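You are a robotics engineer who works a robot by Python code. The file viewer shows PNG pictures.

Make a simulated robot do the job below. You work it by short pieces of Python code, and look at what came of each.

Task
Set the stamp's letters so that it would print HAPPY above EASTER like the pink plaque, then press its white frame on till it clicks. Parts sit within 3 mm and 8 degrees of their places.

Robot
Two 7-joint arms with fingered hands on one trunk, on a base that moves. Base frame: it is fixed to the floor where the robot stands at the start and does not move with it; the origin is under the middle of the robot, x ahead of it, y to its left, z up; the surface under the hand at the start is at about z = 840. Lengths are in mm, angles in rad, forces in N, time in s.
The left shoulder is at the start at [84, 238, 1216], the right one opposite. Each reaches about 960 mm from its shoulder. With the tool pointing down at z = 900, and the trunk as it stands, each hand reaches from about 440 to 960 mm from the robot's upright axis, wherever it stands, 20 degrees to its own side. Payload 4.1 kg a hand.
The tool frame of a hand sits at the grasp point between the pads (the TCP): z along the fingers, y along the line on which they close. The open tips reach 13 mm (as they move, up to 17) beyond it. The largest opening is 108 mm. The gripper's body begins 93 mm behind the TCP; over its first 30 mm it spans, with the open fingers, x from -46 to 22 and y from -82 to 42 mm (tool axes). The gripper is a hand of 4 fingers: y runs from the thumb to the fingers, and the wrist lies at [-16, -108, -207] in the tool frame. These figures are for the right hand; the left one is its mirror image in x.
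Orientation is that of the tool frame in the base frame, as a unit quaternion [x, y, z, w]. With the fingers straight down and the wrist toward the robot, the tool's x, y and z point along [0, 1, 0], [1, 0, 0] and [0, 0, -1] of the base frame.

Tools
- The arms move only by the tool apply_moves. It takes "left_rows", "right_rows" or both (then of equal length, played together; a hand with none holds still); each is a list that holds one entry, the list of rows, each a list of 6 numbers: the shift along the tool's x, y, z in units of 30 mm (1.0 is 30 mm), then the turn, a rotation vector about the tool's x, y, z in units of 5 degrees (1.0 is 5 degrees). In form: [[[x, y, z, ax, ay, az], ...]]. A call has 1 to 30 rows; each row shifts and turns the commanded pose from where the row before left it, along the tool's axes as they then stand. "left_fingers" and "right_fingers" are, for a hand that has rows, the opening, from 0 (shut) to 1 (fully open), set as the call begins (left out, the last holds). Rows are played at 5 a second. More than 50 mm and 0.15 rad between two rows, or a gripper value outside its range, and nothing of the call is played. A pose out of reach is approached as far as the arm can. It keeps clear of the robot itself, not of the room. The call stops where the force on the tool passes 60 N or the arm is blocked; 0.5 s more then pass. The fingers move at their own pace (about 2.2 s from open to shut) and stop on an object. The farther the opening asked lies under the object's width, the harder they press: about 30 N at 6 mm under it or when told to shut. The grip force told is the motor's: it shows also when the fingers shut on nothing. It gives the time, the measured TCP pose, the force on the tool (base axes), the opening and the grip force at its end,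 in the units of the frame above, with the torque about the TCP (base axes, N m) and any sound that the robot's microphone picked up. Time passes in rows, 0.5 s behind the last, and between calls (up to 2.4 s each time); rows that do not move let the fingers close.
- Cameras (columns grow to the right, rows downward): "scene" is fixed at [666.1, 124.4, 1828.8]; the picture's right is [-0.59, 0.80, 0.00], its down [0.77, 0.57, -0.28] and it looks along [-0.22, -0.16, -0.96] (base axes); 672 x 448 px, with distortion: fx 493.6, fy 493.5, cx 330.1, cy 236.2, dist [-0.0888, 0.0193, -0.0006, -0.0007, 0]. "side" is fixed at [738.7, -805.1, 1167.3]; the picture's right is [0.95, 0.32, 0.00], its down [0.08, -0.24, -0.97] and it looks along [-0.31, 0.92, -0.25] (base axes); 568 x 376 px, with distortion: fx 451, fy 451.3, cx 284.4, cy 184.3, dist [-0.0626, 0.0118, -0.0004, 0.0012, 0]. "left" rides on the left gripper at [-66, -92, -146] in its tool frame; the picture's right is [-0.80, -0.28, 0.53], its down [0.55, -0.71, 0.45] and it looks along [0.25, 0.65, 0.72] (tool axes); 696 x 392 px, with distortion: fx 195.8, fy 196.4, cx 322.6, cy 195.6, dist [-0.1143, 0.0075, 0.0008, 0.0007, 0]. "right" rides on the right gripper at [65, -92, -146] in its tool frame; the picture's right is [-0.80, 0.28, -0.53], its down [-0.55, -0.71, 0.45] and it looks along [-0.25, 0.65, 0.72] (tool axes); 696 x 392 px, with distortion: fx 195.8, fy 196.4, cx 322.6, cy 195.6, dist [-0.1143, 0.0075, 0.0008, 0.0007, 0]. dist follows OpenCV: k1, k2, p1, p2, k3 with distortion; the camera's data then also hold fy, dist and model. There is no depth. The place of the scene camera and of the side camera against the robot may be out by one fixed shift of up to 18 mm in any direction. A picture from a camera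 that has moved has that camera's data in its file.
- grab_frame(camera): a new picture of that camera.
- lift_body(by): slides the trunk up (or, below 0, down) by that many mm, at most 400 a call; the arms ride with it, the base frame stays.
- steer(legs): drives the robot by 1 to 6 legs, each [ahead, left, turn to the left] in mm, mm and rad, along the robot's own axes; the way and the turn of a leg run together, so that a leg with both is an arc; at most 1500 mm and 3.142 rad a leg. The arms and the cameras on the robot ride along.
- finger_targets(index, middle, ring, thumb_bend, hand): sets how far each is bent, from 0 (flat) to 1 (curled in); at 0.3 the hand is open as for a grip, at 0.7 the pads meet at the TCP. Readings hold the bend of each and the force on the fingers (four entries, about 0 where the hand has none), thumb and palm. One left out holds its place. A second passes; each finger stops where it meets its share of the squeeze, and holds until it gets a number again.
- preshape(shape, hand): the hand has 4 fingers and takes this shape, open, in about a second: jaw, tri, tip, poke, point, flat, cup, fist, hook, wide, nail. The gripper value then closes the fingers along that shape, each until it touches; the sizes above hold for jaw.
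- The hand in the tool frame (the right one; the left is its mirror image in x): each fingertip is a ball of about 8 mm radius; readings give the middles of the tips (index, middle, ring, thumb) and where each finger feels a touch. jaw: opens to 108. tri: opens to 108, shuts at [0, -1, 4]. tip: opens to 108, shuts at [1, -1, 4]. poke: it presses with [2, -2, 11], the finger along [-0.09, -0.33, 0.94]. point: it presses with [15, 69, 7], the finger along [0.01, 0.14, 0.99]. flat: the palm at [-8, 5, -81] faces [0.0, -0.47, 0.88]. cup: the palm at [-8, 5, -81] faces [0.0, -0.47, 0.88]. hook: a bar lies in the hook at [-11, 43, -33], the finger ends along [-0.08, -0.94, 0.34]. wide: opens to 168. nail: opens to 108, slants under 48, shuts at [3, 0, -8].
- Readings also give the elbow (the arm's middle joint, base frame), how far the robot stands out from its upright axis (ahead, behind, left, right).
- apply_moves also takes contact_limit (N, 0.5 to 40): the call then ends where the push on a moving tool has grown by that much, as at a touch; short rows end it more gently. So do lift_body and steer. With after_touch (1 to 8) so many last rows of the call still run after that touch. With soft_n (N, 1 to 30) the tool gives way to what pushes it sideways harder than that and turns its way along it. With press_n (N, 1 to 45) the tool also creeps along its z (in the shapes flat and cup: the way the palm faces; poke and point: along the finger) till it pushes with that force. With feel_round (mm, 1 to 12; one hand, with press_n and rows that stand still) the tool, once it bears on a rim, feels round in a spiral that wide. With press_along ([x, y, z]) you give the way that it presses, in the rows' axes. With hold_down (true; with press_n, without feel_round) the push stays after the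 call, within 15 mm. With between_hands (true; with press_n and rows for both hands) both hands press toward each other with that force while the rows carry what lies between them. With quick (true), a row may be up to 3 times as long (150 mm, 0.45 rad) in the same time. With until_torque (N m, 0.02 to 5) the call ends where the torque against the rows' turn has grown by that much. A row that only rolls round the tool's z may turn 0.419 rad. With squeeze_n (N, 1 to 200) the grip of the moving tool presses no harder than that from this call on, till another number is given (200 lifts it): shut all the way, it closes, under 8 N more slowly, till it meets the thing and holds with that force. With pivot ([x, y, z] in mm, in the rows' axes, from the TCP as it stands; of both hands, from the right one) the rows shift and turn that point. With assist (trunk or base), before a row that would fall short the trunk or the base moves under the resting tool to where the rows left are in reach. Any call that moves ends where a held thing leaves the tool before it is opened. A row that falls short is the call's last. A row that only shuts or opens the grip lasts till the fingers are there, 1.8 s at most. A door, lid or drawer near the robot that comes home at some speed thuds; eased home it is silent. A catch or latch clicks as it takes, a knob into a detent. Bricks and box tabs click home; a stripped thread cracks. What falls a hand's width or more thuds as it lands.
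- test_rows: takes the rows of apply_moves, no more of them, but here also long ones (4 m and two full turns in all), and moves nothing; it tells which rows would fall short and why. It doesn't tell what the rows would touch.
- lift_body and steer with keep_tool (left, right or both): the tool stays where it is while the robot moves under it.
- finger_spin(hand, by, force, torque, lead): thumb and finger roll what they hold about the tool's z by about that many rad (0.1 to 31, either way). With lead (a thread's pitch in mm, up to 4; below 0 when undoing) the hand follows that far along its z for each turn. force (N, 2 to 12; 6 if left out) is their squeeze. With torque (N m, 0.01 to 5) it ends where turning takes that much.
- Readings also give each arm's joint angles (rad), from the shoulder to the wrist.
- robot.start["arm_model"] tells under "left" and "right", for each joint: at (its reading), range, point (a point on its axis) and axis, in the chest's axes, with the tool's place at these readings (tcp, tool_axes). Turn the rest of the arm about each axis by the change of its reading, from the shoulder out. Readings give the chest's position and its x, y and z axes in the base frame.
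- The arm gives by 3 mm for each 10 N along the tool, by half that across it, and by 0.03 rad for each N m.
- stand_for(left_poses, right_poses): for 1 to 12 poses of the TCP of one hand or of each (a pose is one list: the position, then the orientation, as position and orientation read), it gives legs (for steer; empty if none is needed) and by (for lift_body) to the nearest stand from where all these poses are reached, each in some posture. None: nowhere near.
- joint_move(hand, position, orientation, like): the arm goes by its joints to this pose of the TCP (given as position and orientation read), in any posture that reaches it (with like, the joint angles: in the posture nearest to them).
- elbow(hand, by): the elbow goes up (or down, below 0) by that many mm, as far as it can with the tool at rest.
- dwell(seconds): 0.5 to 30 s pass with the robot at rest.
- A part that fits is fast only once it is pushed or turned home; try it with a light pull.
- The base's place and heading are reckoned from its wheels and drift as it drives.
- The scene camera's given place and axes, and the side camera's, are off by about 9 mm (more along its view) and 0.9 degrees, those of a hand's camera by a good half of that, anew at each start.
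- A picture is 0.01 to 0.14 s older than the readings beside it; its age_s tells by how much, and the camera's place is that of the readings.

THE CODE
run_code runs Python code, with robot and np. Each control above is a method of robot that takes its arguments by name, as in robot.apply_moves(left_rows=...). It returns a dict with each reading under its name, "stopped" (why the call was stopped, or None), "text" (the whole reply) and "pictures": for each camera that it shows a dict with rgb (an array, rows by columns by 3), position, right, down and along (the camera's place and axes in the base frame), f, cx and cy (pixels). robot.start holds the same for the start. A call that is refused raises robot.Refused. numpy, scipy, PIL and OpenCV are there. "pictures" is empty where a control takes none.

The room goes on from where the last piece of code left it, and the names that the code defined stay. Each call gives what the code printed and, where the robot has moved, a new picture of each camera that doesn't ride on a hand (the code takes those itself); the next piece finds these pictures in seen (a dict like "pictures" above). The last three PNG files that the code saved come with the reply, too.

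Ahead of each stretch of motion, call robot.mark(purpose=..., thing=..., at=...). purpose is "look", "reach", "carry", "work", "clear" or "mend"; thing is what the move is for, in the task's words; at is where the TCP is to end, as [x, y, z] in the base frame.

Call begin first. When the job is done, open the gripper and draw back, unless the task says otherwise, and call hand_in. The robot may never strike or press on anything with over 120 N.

Request:
begin()

```text
The code runs in /workdir/runs/start0.
t: 0.0
left_position: [633.5, 266.5, 1053.7]
left_orientation: [0.707, 0.707, -0.001, -0.001]
left_ft_force: [0.0, -0.3, 1.5]
left_wrist_torque: [0.0, -0.05, 0.02]
left_gripper_width: 107.5
left_grip_force: 0.0
left_shape: jaw
left_bend: [0.3, 0.3, 0.3, 0.3]
left_finger forces: [0.0, 0.1, 0.0, 0.0, 0.1, 0.0]
left_fingertips: [[-9.1, 61.3, 3.6], [9.9, 62.2, 4.5], [27.9, 61.8, 0.4], [7.4, -61.4, 1.7]]
left_joint angles: [0.709, 0.525, -0.164, 2.117, 0.518, -2.018, 0.6]
left_elbow: [351.6, 390.2, 984.2]
right_position: [633.9, -249.9, 1170.3]
right_orientation: [0.707, 0.707, -0.001, -0.001]
right_ft_force: [-0.5, 0.2, 1.1]
right_wrist_torque: [-0.01, 0.01, 0.0]
right_gripper_width: 107.8
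right_grip_force: 0.1
right_shape: jaw
right_bend: [0.3, 0.3, 0.3, 0.3]
right_finger forces: [0.0, 0.0, 0.1, 0.0, 0.0, 0.1]
right_fingertips: [[8.9, 60.2, 4.3], [-10.1, 62.1, 4.6], [-27.9, 62.4, -0.2], [-6.3, -61.0, 2.0]]
right_joint angles: [1.244, 1.161, -0.63, 1.758, -1.932, 1.607, -2.382]
right_elbow: [350.4, -517.6, 1251.5]
trunk travel left (down, up): [-718.0, 222.0]
robot x, y, heading: [-6.2, -2.5, -0.001]
stands out: [715.0, 289.0, 468.0, 601.0]
chest position: [4.6, -1.0, 1210.9]
chest axes: [[1.0, 0.0, -0.0043], [0.0, 1.0, 0.0004], [0.0043, -0.0004, 1.0]]
at 0 s; pictures: scene, side
```

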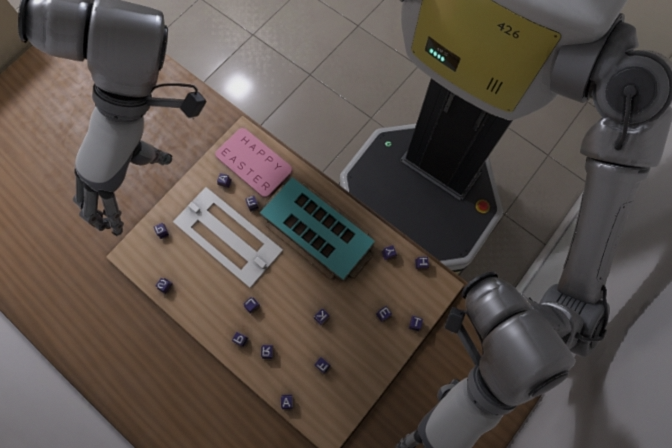

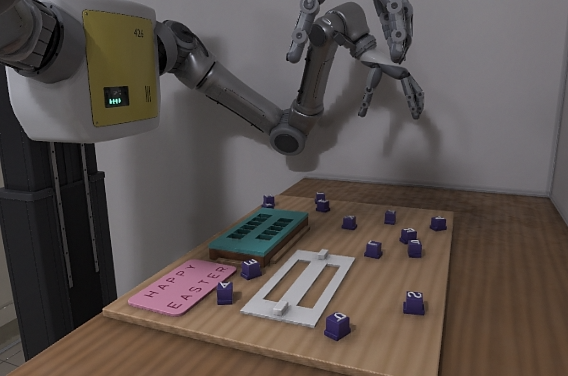

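```python
import numpy as np, cv2
from PIL import Image
print(robot.start.keys())
P=robot.start['pictures']
for k,v in P.items():
    print(k,{a:(b if a!='rgb' else b.shape) for a,b in v.items()})
def save(rgb,name,box=None,s=1):
    im=Image.fromarray(rgb)
    if box: im=im.crop(box)
    im=im.resize((int(im.width*s),int(im.height*s)),Image.BICUBIC)
    im.save(name)
save(P['scene']['rgb'],'a.png',(100,100,480,448),4)
save(P['side']['rgb'],'b.png',(90,170,470,376),4)
r=robot.grab_frame(camera='right'); l=robot.grab_frame(camera='left')
print(r.keys())
save(np.vstack([r['pictures']['right']['rgb'],l['pictures']['left']['rgb']]),'c.png',None,2)
print({a:(b if a!='rgb' else b.shape) for a,b in r['pictures']['right'].items()})
print(robot.start['arm_model'])
```

```text
dict_keys(['stopped', 'text', 't', 'left_position', 'left_orientation', 'left_ft_force', 'left_wrist_torque', 'left_gripper_width', 'left_grip_force', 'left_shape', 'left_bend', 'left_finger forces', 'left_fingertips', 'left_joint angles', 'left_elbow', 'right_position', 'right_orientation', 'right_ft_force', 'right_wrist_torque', 'right_gripper_width', 'right_grip_force', 'right_shape', 'right_bend', 'right_finger forces', 'right_fingertips', 'right_joint angles', 'right_elbow', 'trunk travel left (down, up)', 'robot x, y, heading', 'stands out', 'chest position', 'chest axes', 'pictures', 'arm_model'])
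scene {'position': array([ 666.1,  124.4, 1828.8]), 'right': array([-0.5944,  0.8041,  0.    ]), 'down': array([ 0.7728,  0.5712, -0.2766]), 'along': array([-0.2224, -0.1644, -0.961 ]), 'f': 493.6, 'cx': 330.1, 'cy': 236.2, 'fy': 493.5, 'dist': array([-0.0888,  0.0193, -0.0006, -0.0007,  0.    ]), 'model': 'radial', 'age_s': 0.017, 'rgb': (448, 672, 3)}
right {'position': array([ 542.8, -183. , 1317.8]), 'right': array([ 0.284 , -0.7979,  0.5317]), 'down': array([-0.7057, -0.5494, -0.4476]), 'along': array([ 0.6492, -0.248 , -0.7191]), 'f': 195.8, 'cx': 322.6, 'cy': 195.6, 'fy': 196.4, 'dist': array([-0.1143,  0.0075,  0.0008,  0.0007,  0.    ]), 'model': 'radial', 'age_s': 0.045, 'rgb': (392, 696, 3)}
left {'position': array([ 542.6,  201.1, 1199. ]), 'right': array([-0.2841, -0.7975, -0.5322]), 'down': array([-0.7067,  0.5493, -0.4459]), 'along': array([ 0.6479,  0.2494, -0.7197]), 'f': 195.8, 'cx': 322.6, 'cy': 195.6, 'fy': 196.4, 'dist': array([-0.1143,  0.0075,  0.0008,  0.0007,  0.    ]), 'model': 'radial', 'age_s': 0.023, 'rgb': (392, 696, 3)}
side {'position': array([ 738.7, -805.1, 1167.3]), 'right': array([0.9469, 0.3216, 0.    ]), 'down': array([ 0.08  , -0.2357, -0.9685]), 'along': array([-0.3115,  0.9171, -0.2489]), 'f': 451.0, 'cx': 284.4, 'cy': 184.3, 'fy': 451.3, 'dist': array([-0.0626,  0.0118, -0.0004,  0.0012,  0.    ]), 'model': 'radial', 'age_s': 0.017, 'rgb': (376, 568, 3)}
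dict_keys(['stopped', 'text', 'taken', 'pictures'])
{'position': array([ 542.8, -183. , 1317.8]), 'right': array([ 0.284 , -0.7979,  0.5317]), 'down': array([-0.7057, -0.5494, -0.4476]), 'along': array([ 0.6492, -0.248 , -0.7191]), 'f': 195.8, 'cx': 322.6, 'cy': 195.6, 'fy': 196.4, 'dist': array([-0.1143,  0.0075,  0.0008,  0.0007,  0.    ]), 'model': 'radial', 'age_s': 0.045, 'rgb': (392, 696, 3)}
{'left': {'at': [0.7093, 0.52517, -0.16441, 2.11621, 0.51766, -2.01847, 0.60092], 'range': [[-1.15192, 2.96706], [-0.40143, 2.56563], [-2.56563, 2.56563], [0.03491, 2.51327], [-2.86234, 2.86234], [-2.00713, 2.00713], [-3.00197, 3.00197]], 'point': [[64.8, 166.1, 0.5], [78.9, 238.2, 5.6], [152.2, 287.8, -67.7], [347.4, 392.9, -221.6], [411.8, 345.3, -145.8], [514.5, 284.7, 55.2], [548.0, 284.7, 11.5]], 'axis': [[0.0013, -0.9555, -0.2951], [0.7561, -0.1922, 0.6256], [-0.6377, -0.4316, 0.6381], [0.0216, -0.838, -0.5452], [-0.3275, 0.5093, -0.7958], [-0.4487, -0.8251, -0.3434], [-0.6078, 0.0001, 0.7941]], 'slides': [False, False, False, False, False, False, False], 'tcp': [624.3, 268.5, -150.9], 'tool_axes': [[-0.0002, 1.0, -0.0003], [1.0, 0.0002, 0.0076], [0.0076, -0.0003, -1.0]]}, 'right': {'at': [1.24512, 1.16012, -0.63094, 1.7579, -1.93156, 1.6078, -2.38237], 'range': [[-1.15192, 2.96706], [-0.40143, 2.56563], [-2.56563, 2.56563], [0.03491, 2.51327], [-2.86234, 2.86234], [-2.00713, 2.00713], [-3.00197, 3.00197]], 'point': [[64.8, -165.2, 0.7], [85.3, -234.4, 14.9], [156.3, -324.6, 18.1], [343.4, -517.8, 40.7], [425.0, -466.2, 94.0], [513.4, -264.5, 172.1], [546.9, -264.5, 128.5]], 'axis': [[-0.0013, -0.9552, 0.2959], [-0.3161, -0.2803, -0.9064], [0.618, -0.7857, 0.0275], [-0.3949, -0.2799, 0.8751], [0.553, 0.6882, 0.4697], [-0.547, 0.7251, -0.4183], [0.6076, 0.0001, -0.7943]],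 'slides': [False, False, False, False, False, False, False], 'tcp': [623.2, -248.3, -34.0], 'tool_axes': [[-0.0005, 1.0, -0.0002], [1.0, 0.0005, 0.0072], [0.0072, -0.0002, -1.0]]}}
at 0 s; pictures: a.png, b.png, c.png
```

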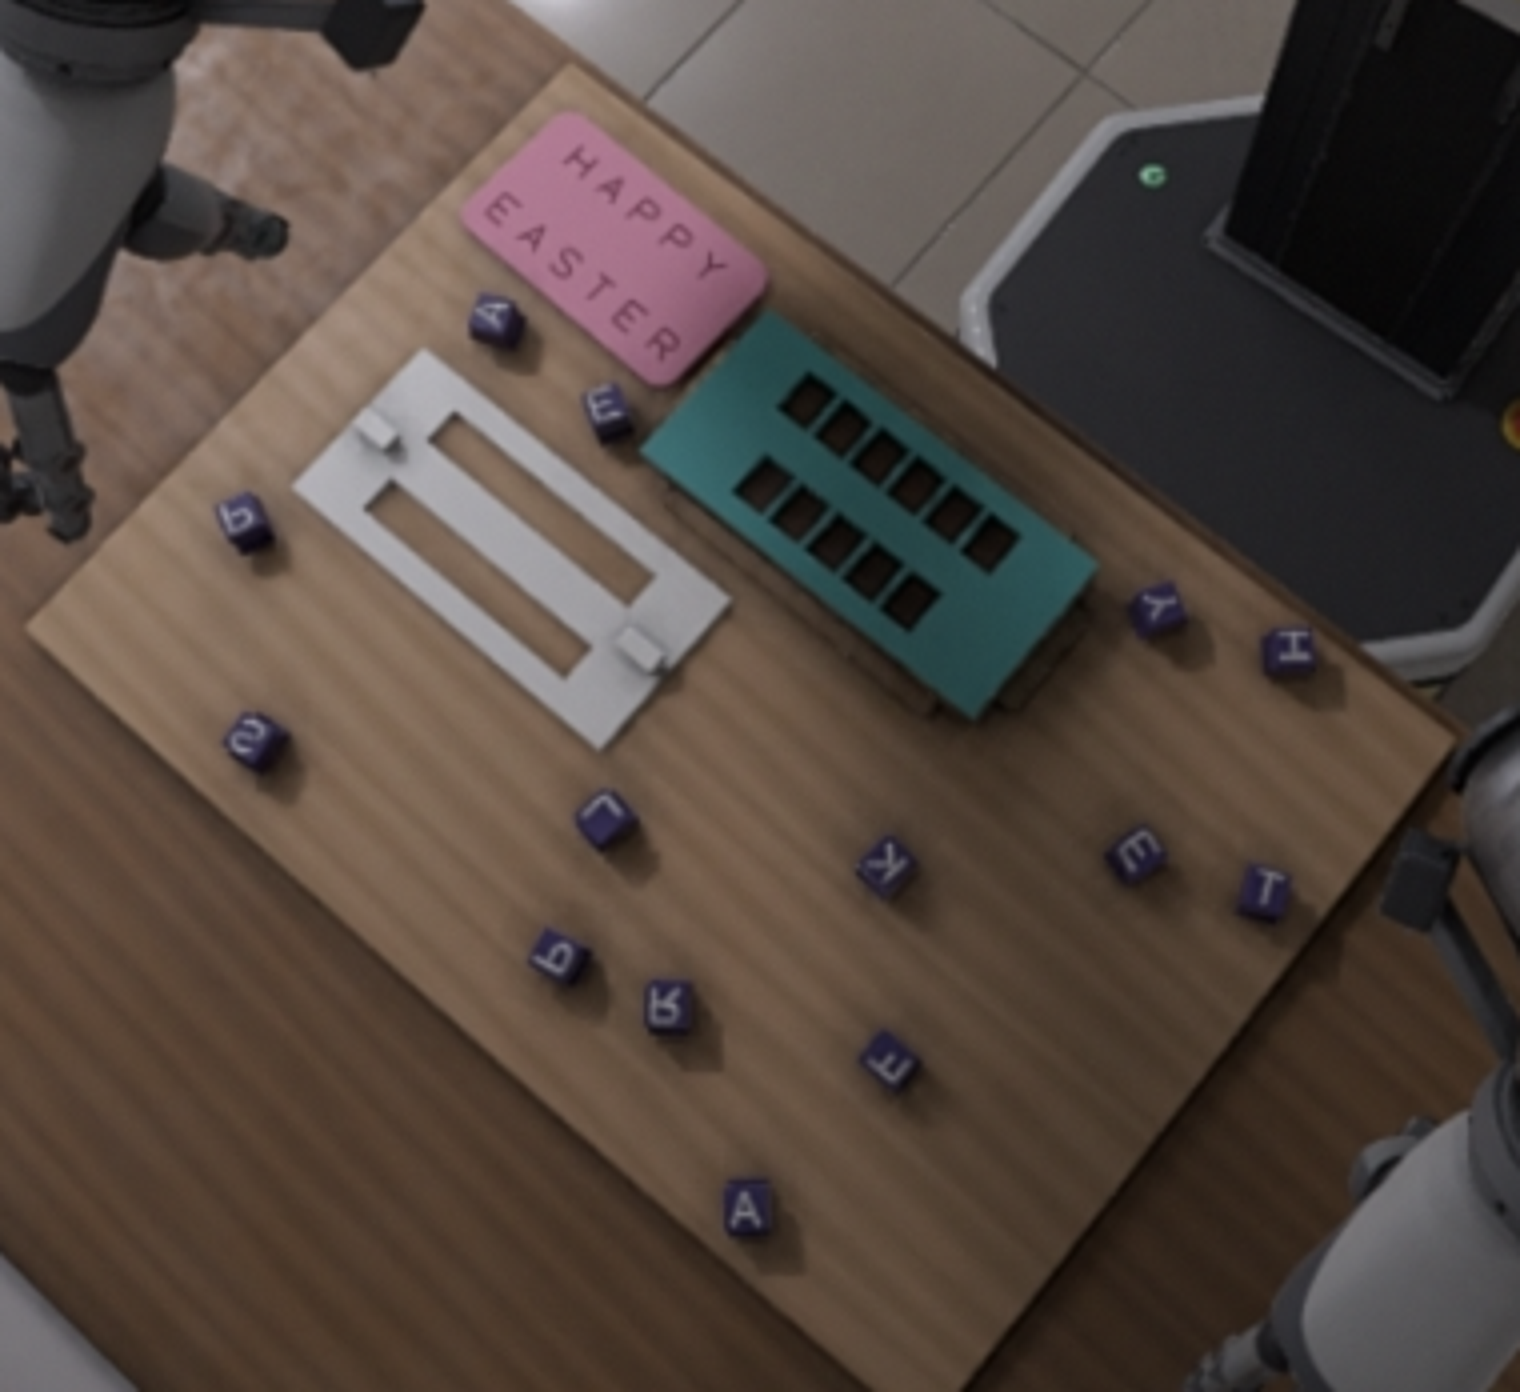

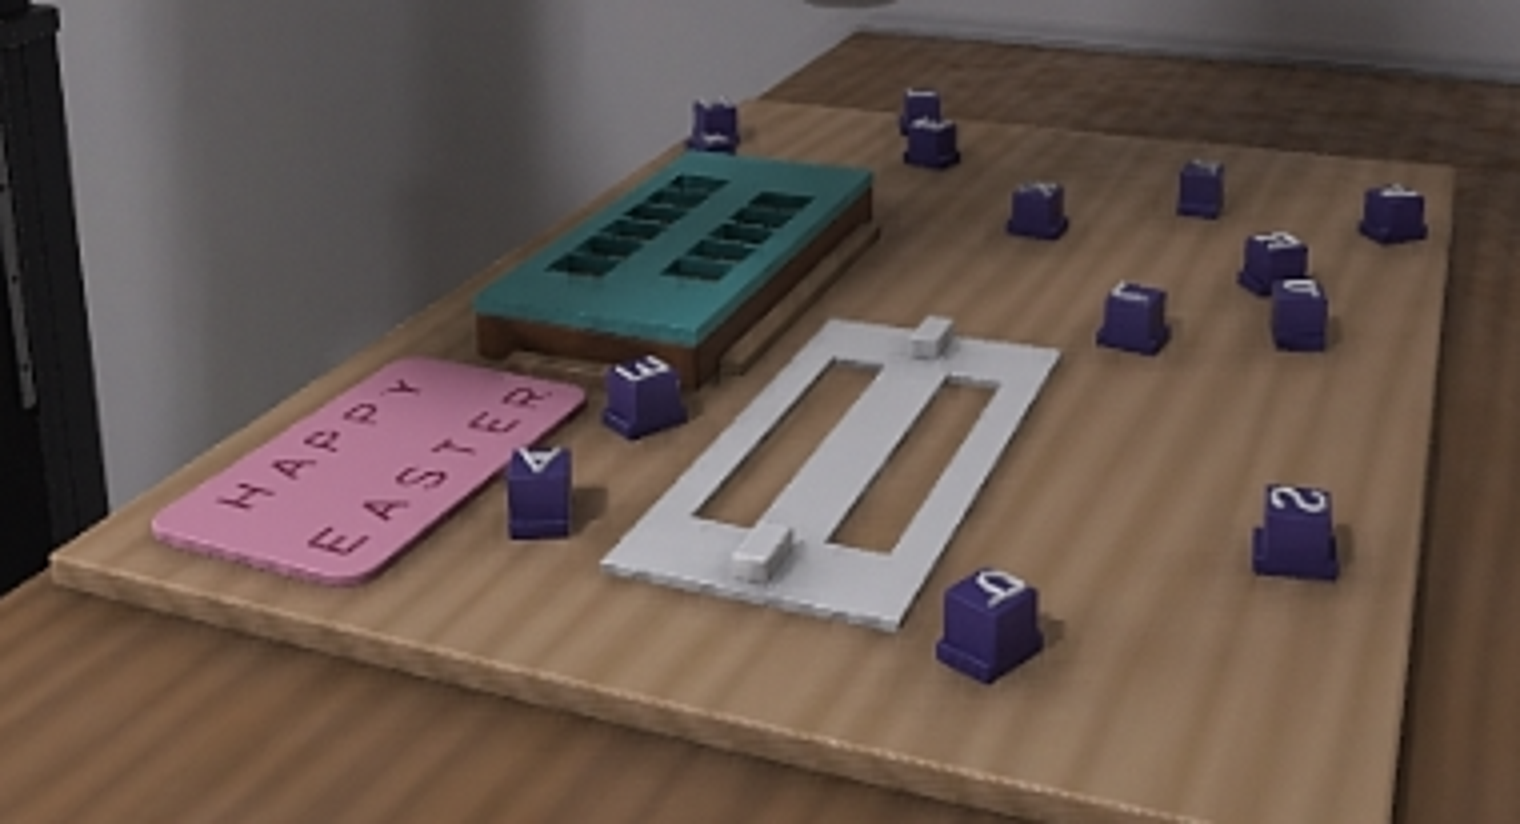

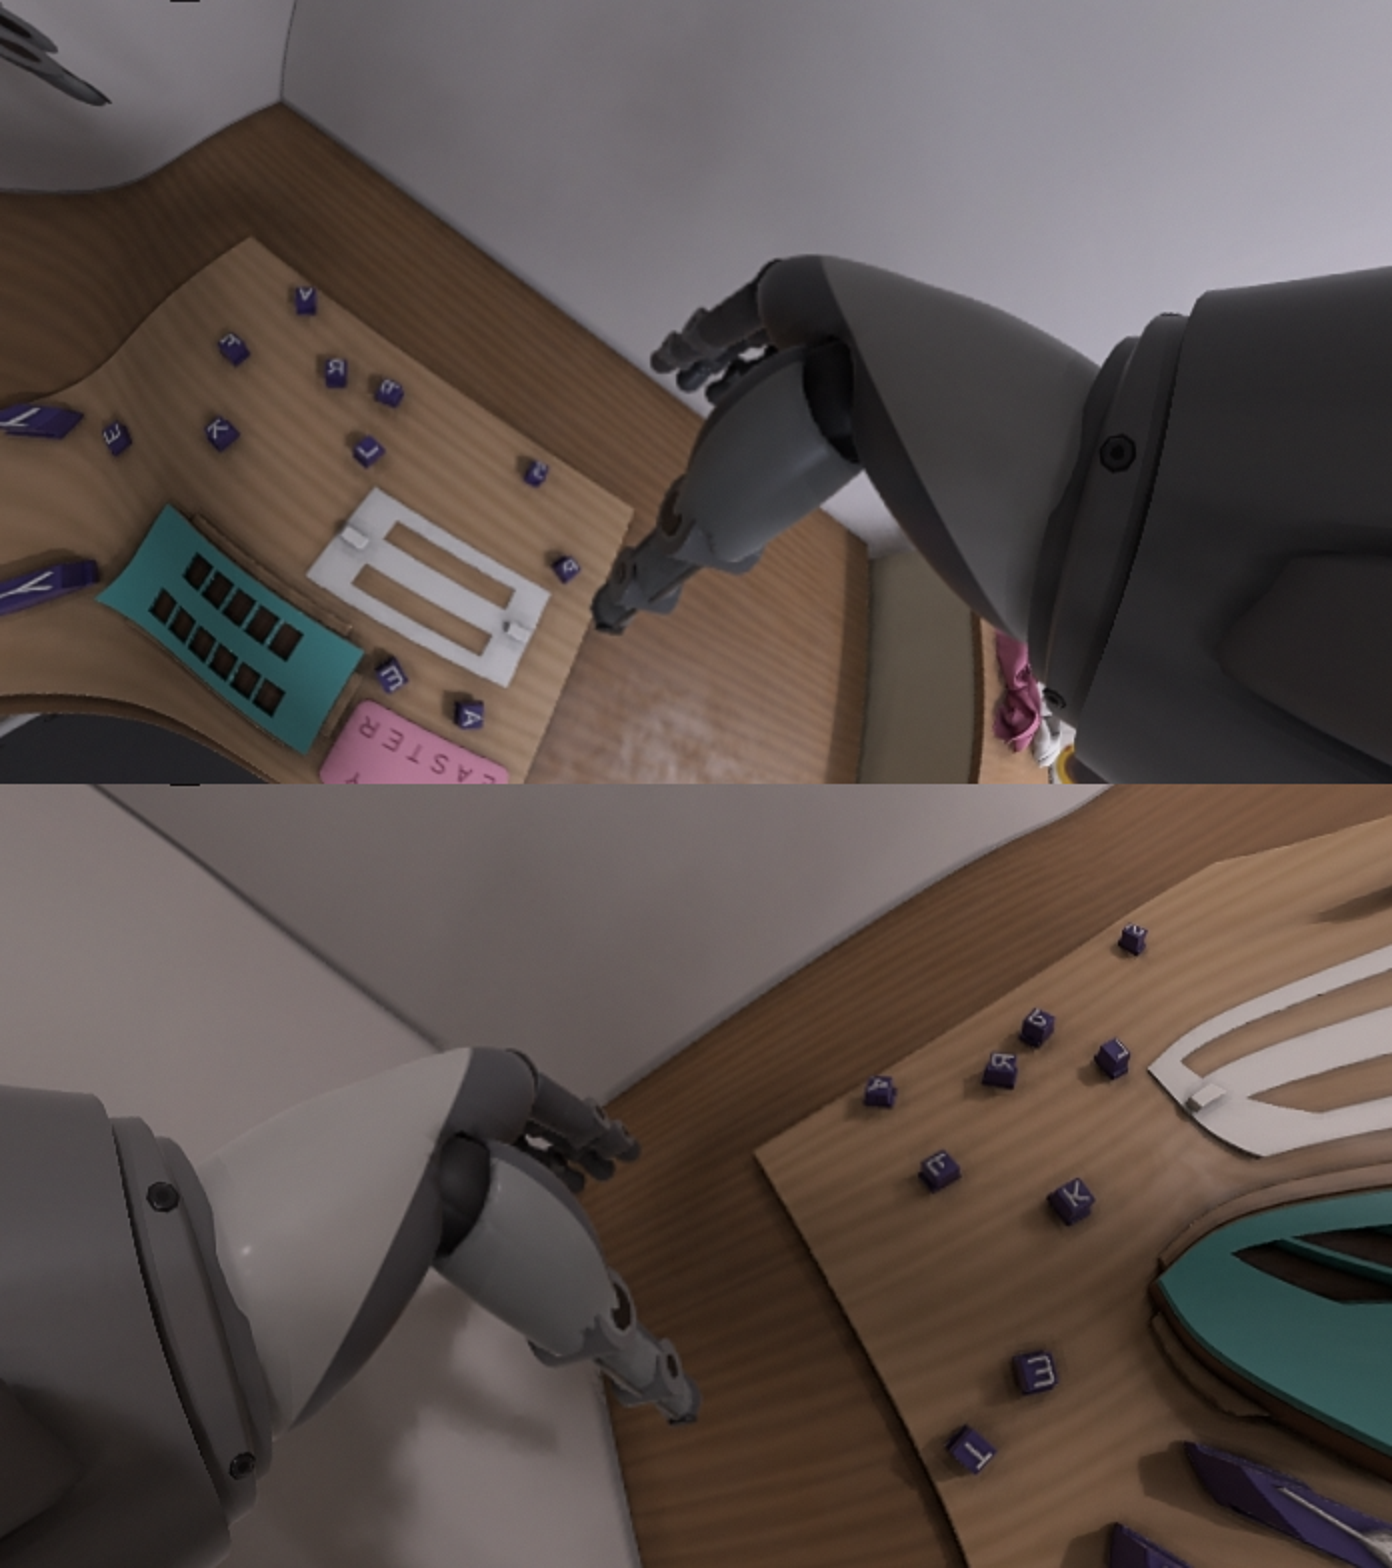

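```python
from scipy.spatial.transform import Rotation as Rot
def grab(cam,n=1):
    ims=[]
    for i in range(n):
        p=robot.grab_frame(camera=cam)['pictures'][cam]; ims.append(p['rgb'].astype(np.float32))
    p=dict(p); p['img']=np.mean(ims,0); p['std']=np.std(ims,0).mean(); p['name']=cam
    return p
def camR(p):
    R=np.array([p['right'],p['down'],p['along']],float)
    u,s,vt=np.linalg.svd(R); return u@vt
def proj(p,X):
    X=np.asarray(X,float); sh=X.shape[:-1]; X=X.reshape(-1,3)
    c=(X-p['position'])@camR(p).T
    x=c[:,0]/c[:,2]; y=c[:,1]/c[:,2]; k1,k2,p1,p2,k3=p['dist']
    r2=x*x+y*y; d=1+k1*r2+k2*r2**2+k3*r2**3
    xd=x*d+2*p1*x*y+p2*(r2+2*x*x); yd=y*d+p1*(r2+2*y*y)+2*p2*x*y
    return np.stack([p['f']*xd+p['cx'],p['fy']*yd+p['cy']],-1).reshape(sh+(2,))
def ray(p,uv):
    uv=np.asarray(uv,float).reshape(-1,2)
    xd=(uv[:,0]-p['cx'])/p['f']; yd=(uv[:,1]-p['cy'])/p['fy']; k1,k2,p1,p2,k3=p['dist']
    x=xd.copy(); y=yd.copy()
    for i in range(200):
        r2=x*x+y*y; d=1+k1*r2+k2*r2**2
        x=(xd-(2*p1*x*y+p2*(r2+2*x*x)))/d; y=(yd-(p1*(r2+2*y*y)+2*p2*x*y))/d
    v=np.stack([x,y,np.ones_like(x)],-1)@camR(p)
    return v/np.linalg.norm(v,axis=1,keepdims=True)
def onz(p,uv,z):
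    v=ray(p,uv); t=(z-p['position'][2])/v[:,2]
    return p['position']+v*t[:,None]
def ortho(p,z,xr,yr,s):
    # picture as the robot sees it: up=+x, left=+y ; s px per mm
    xs=xr[1]-(np.arange(int((xr[1]-xr[0])*s))+.5)/s; ys=yr[1]-(np.arange(int((yr[1]-yr[0])*s))+.5)/s
    Y,X=np.meshgrid(ys,xs)
    uv=proj(p,np.stack([X,Y,np.full_like(X,z)],-1)).astype(np.float32)
    return cv2.remap(p['img'],uv[...,0],uv[...,1],cv2.INTER_CUBIC)
def sv(im,name,g=1.0,gam=1.0):
    Image.fromarray((np.clip(im*g/255,0,1)**gam*255).astype(np.uint8)).save(name)
S0=grab('scene',12); D0=grab('side',12); R0=grab('right',12); L0=grab('left',12)
print(S0['std'],D0['std'],R0['std'],L0['std'])
def grid(im,xr,yr,s,step=50):
    im=im.copy()
    for x in range(int(np.ceil(xr[0]/step)*step),int(xr[1]),step):
        v=int((xr[1]-x)*s); cv2.line(im,(0,v),(12,v),(255,255,0),1); cv2.putText(im,str(x),(14,v+4),0,0.45,(255,255,0),1)
    for y in range(int(np.ceil(yr[0]/step)*step),int(yr[1]),step):
        u=int((yr[1]-y)*s); cv2.line(im,(u,0),(u,12),(255,255,0),1); cv2.putText(im,str(y),(u-12,26),0,0.45,(255,255,0),1)
    return im
xr=(300,780); yr=(-340,320)
sv(grid(ortho(S0,862,xr,yr,2.4),xr,yr,2.4),'a.png',1.3)
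sv(grid(ortho(R0,862,xr,yr,2.4),xr,yr,2.4),'b.png',1.3)
sv(grid(ortho(L0,862,xr,yr,2.4),xr,yr,2.4),'c.png',1.3)
```

```text
0.71654123 0.71619964 4.4862328 3.3382406
at 0 s; pictures: a.png, b.png, c.png
```

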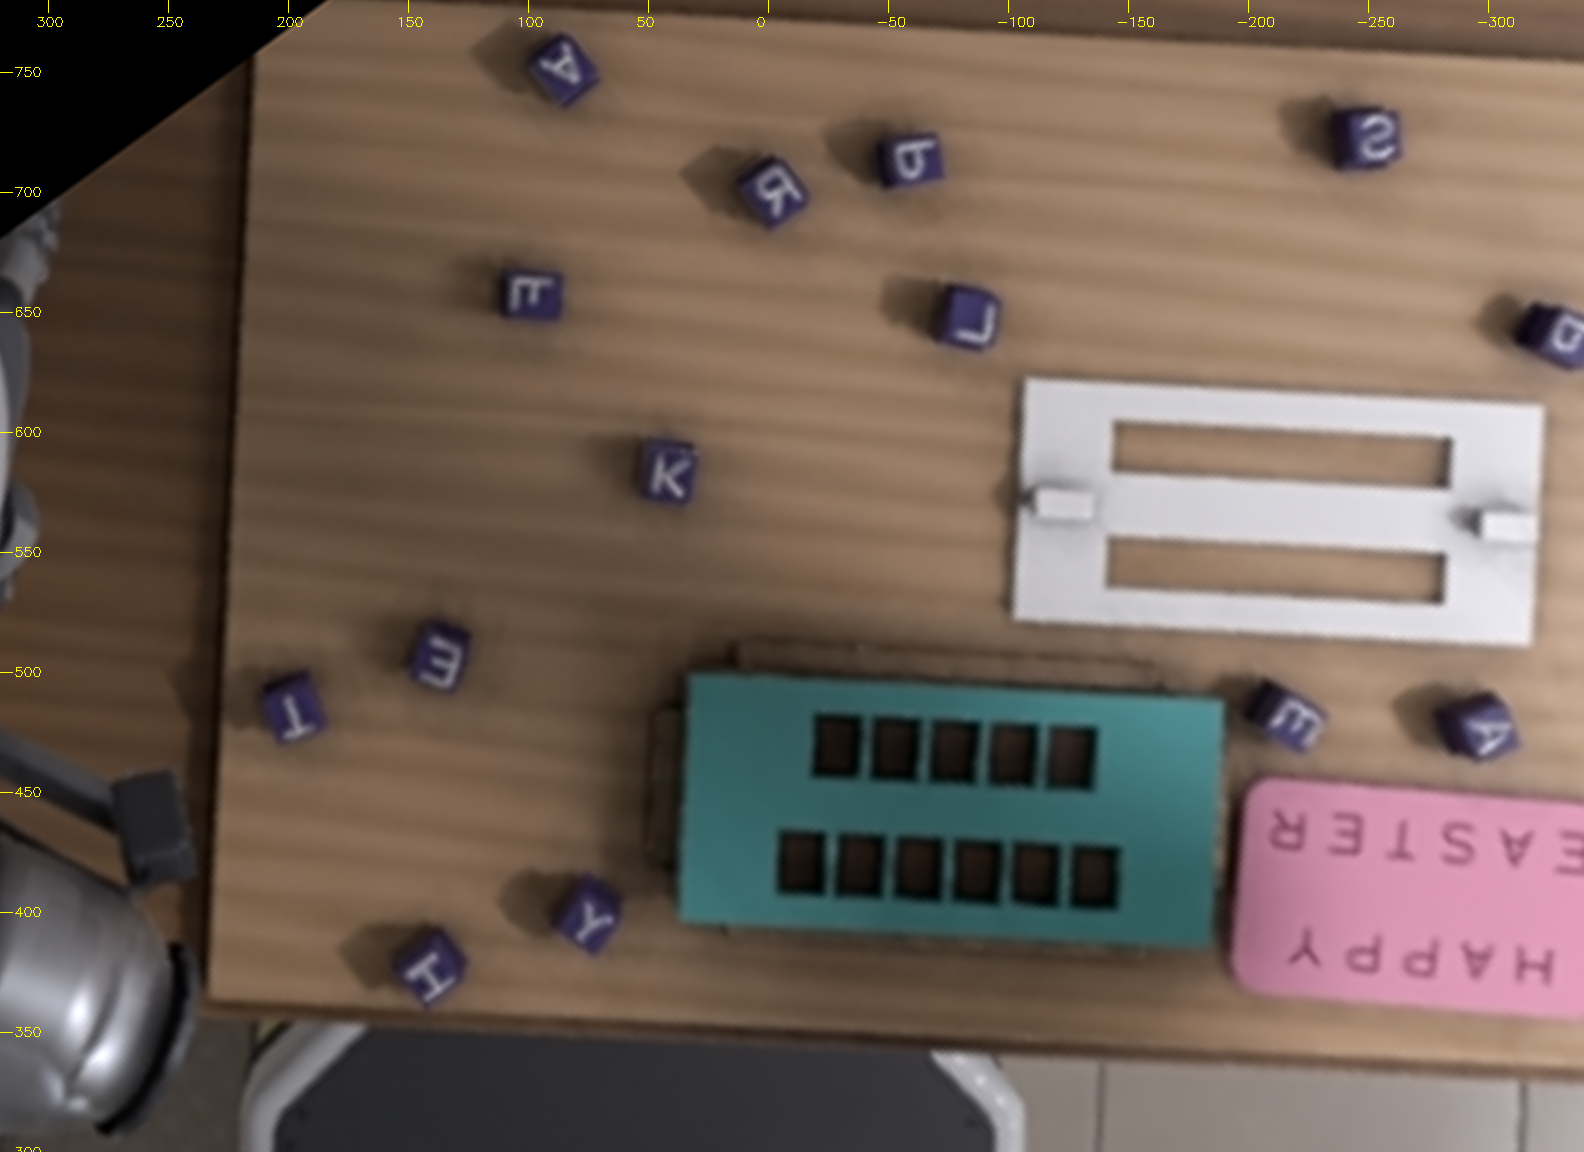

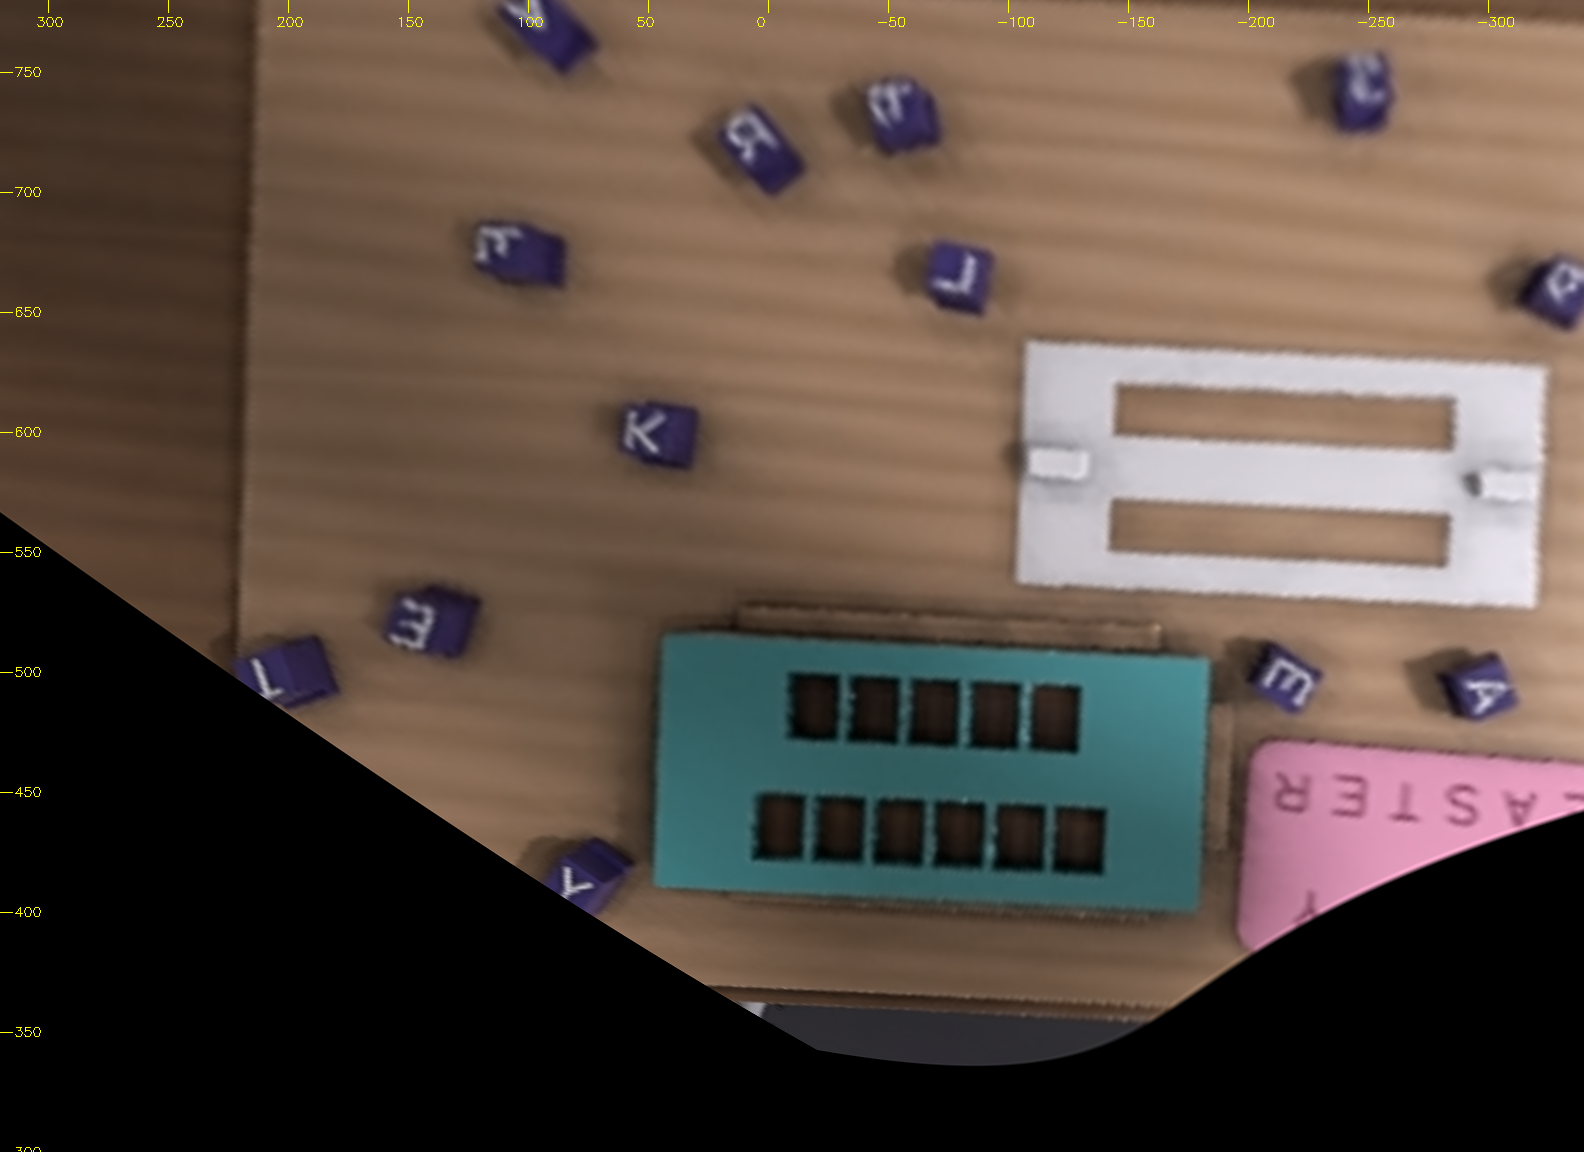

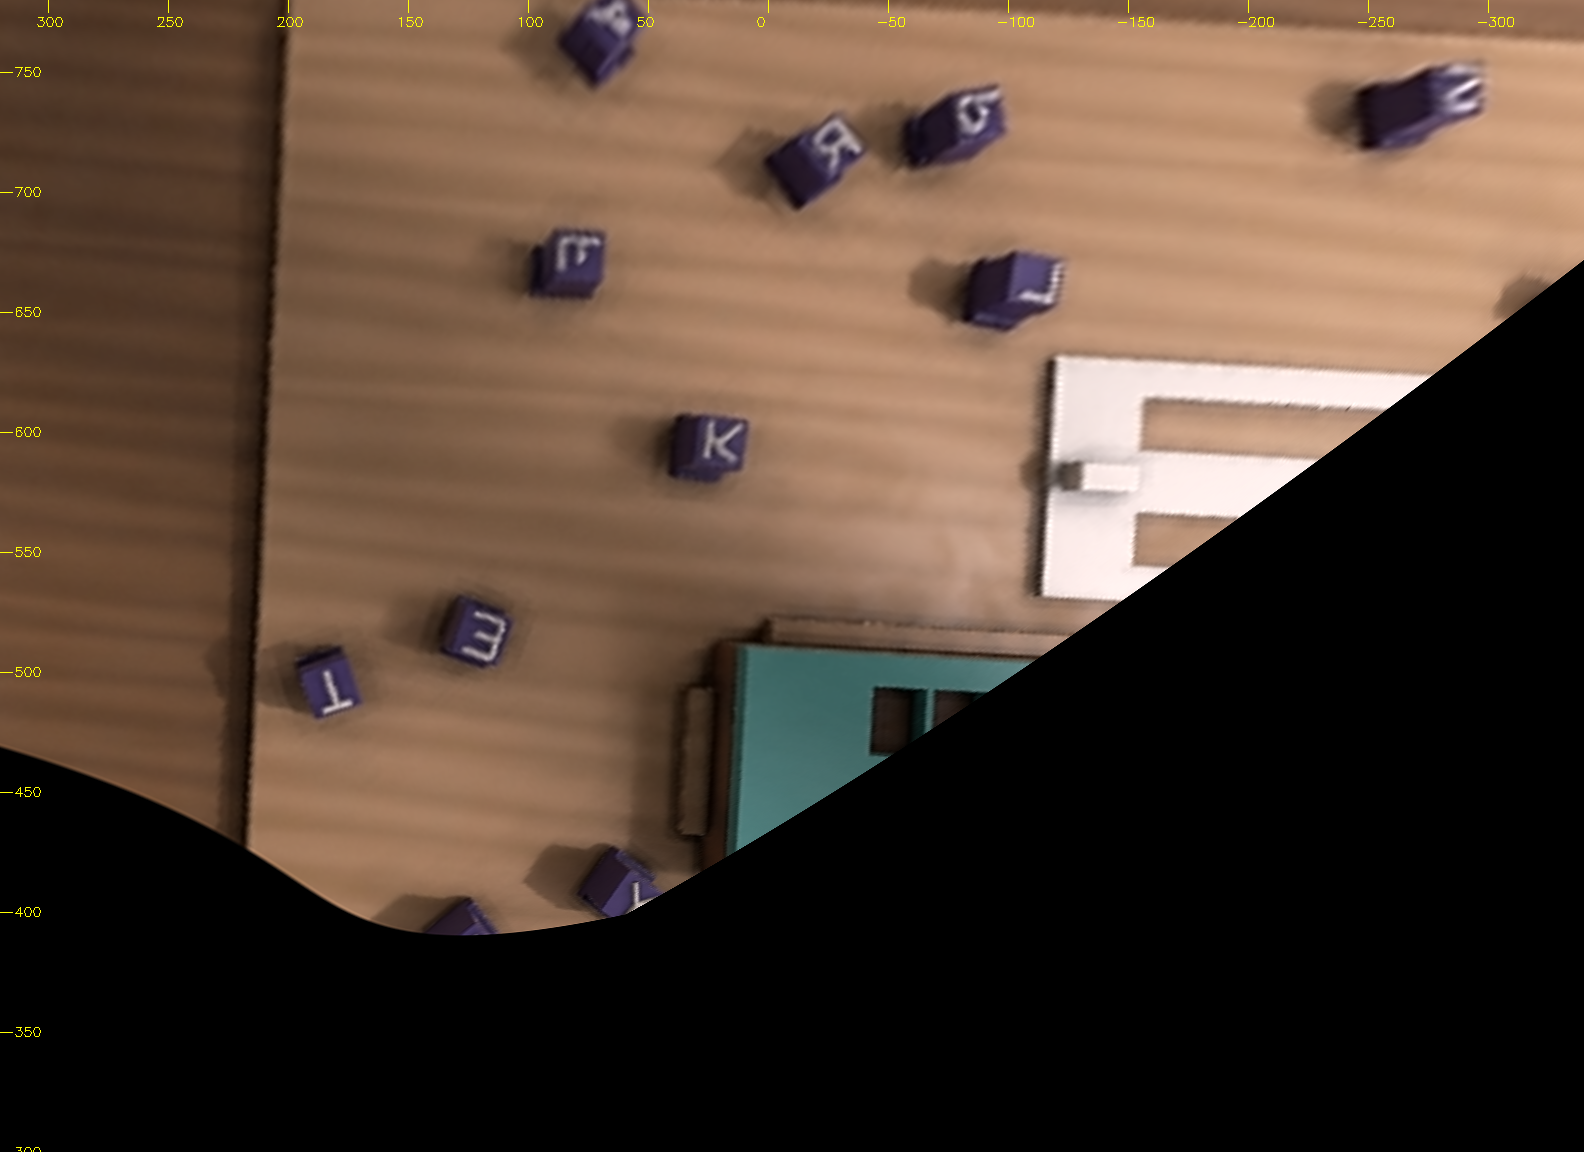

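```python
def crop(p,box,s,g=1.0,gam=1.0):
    x0,y0,x1,y1=box
    im=cv2.resize(p['img'][y0:y1,x0:x1],None,fx=s,fy=s,interpolation=cv2.INTER_CUBIC)
    return np.clip(im*g/255,0,1)**gam*255
sv(crop(D0,(195,195,365,335),9,1.3,0.7),'a.png')
sv(crop(D0,(310,200,460,350),9,1.3,0.7),'b.png')
sv(crop(L0,(410,60,620,360),5,1.3,0.7),'c.png')
```

```text
at 0 s; pictures: a.png, b.png, c.png
```

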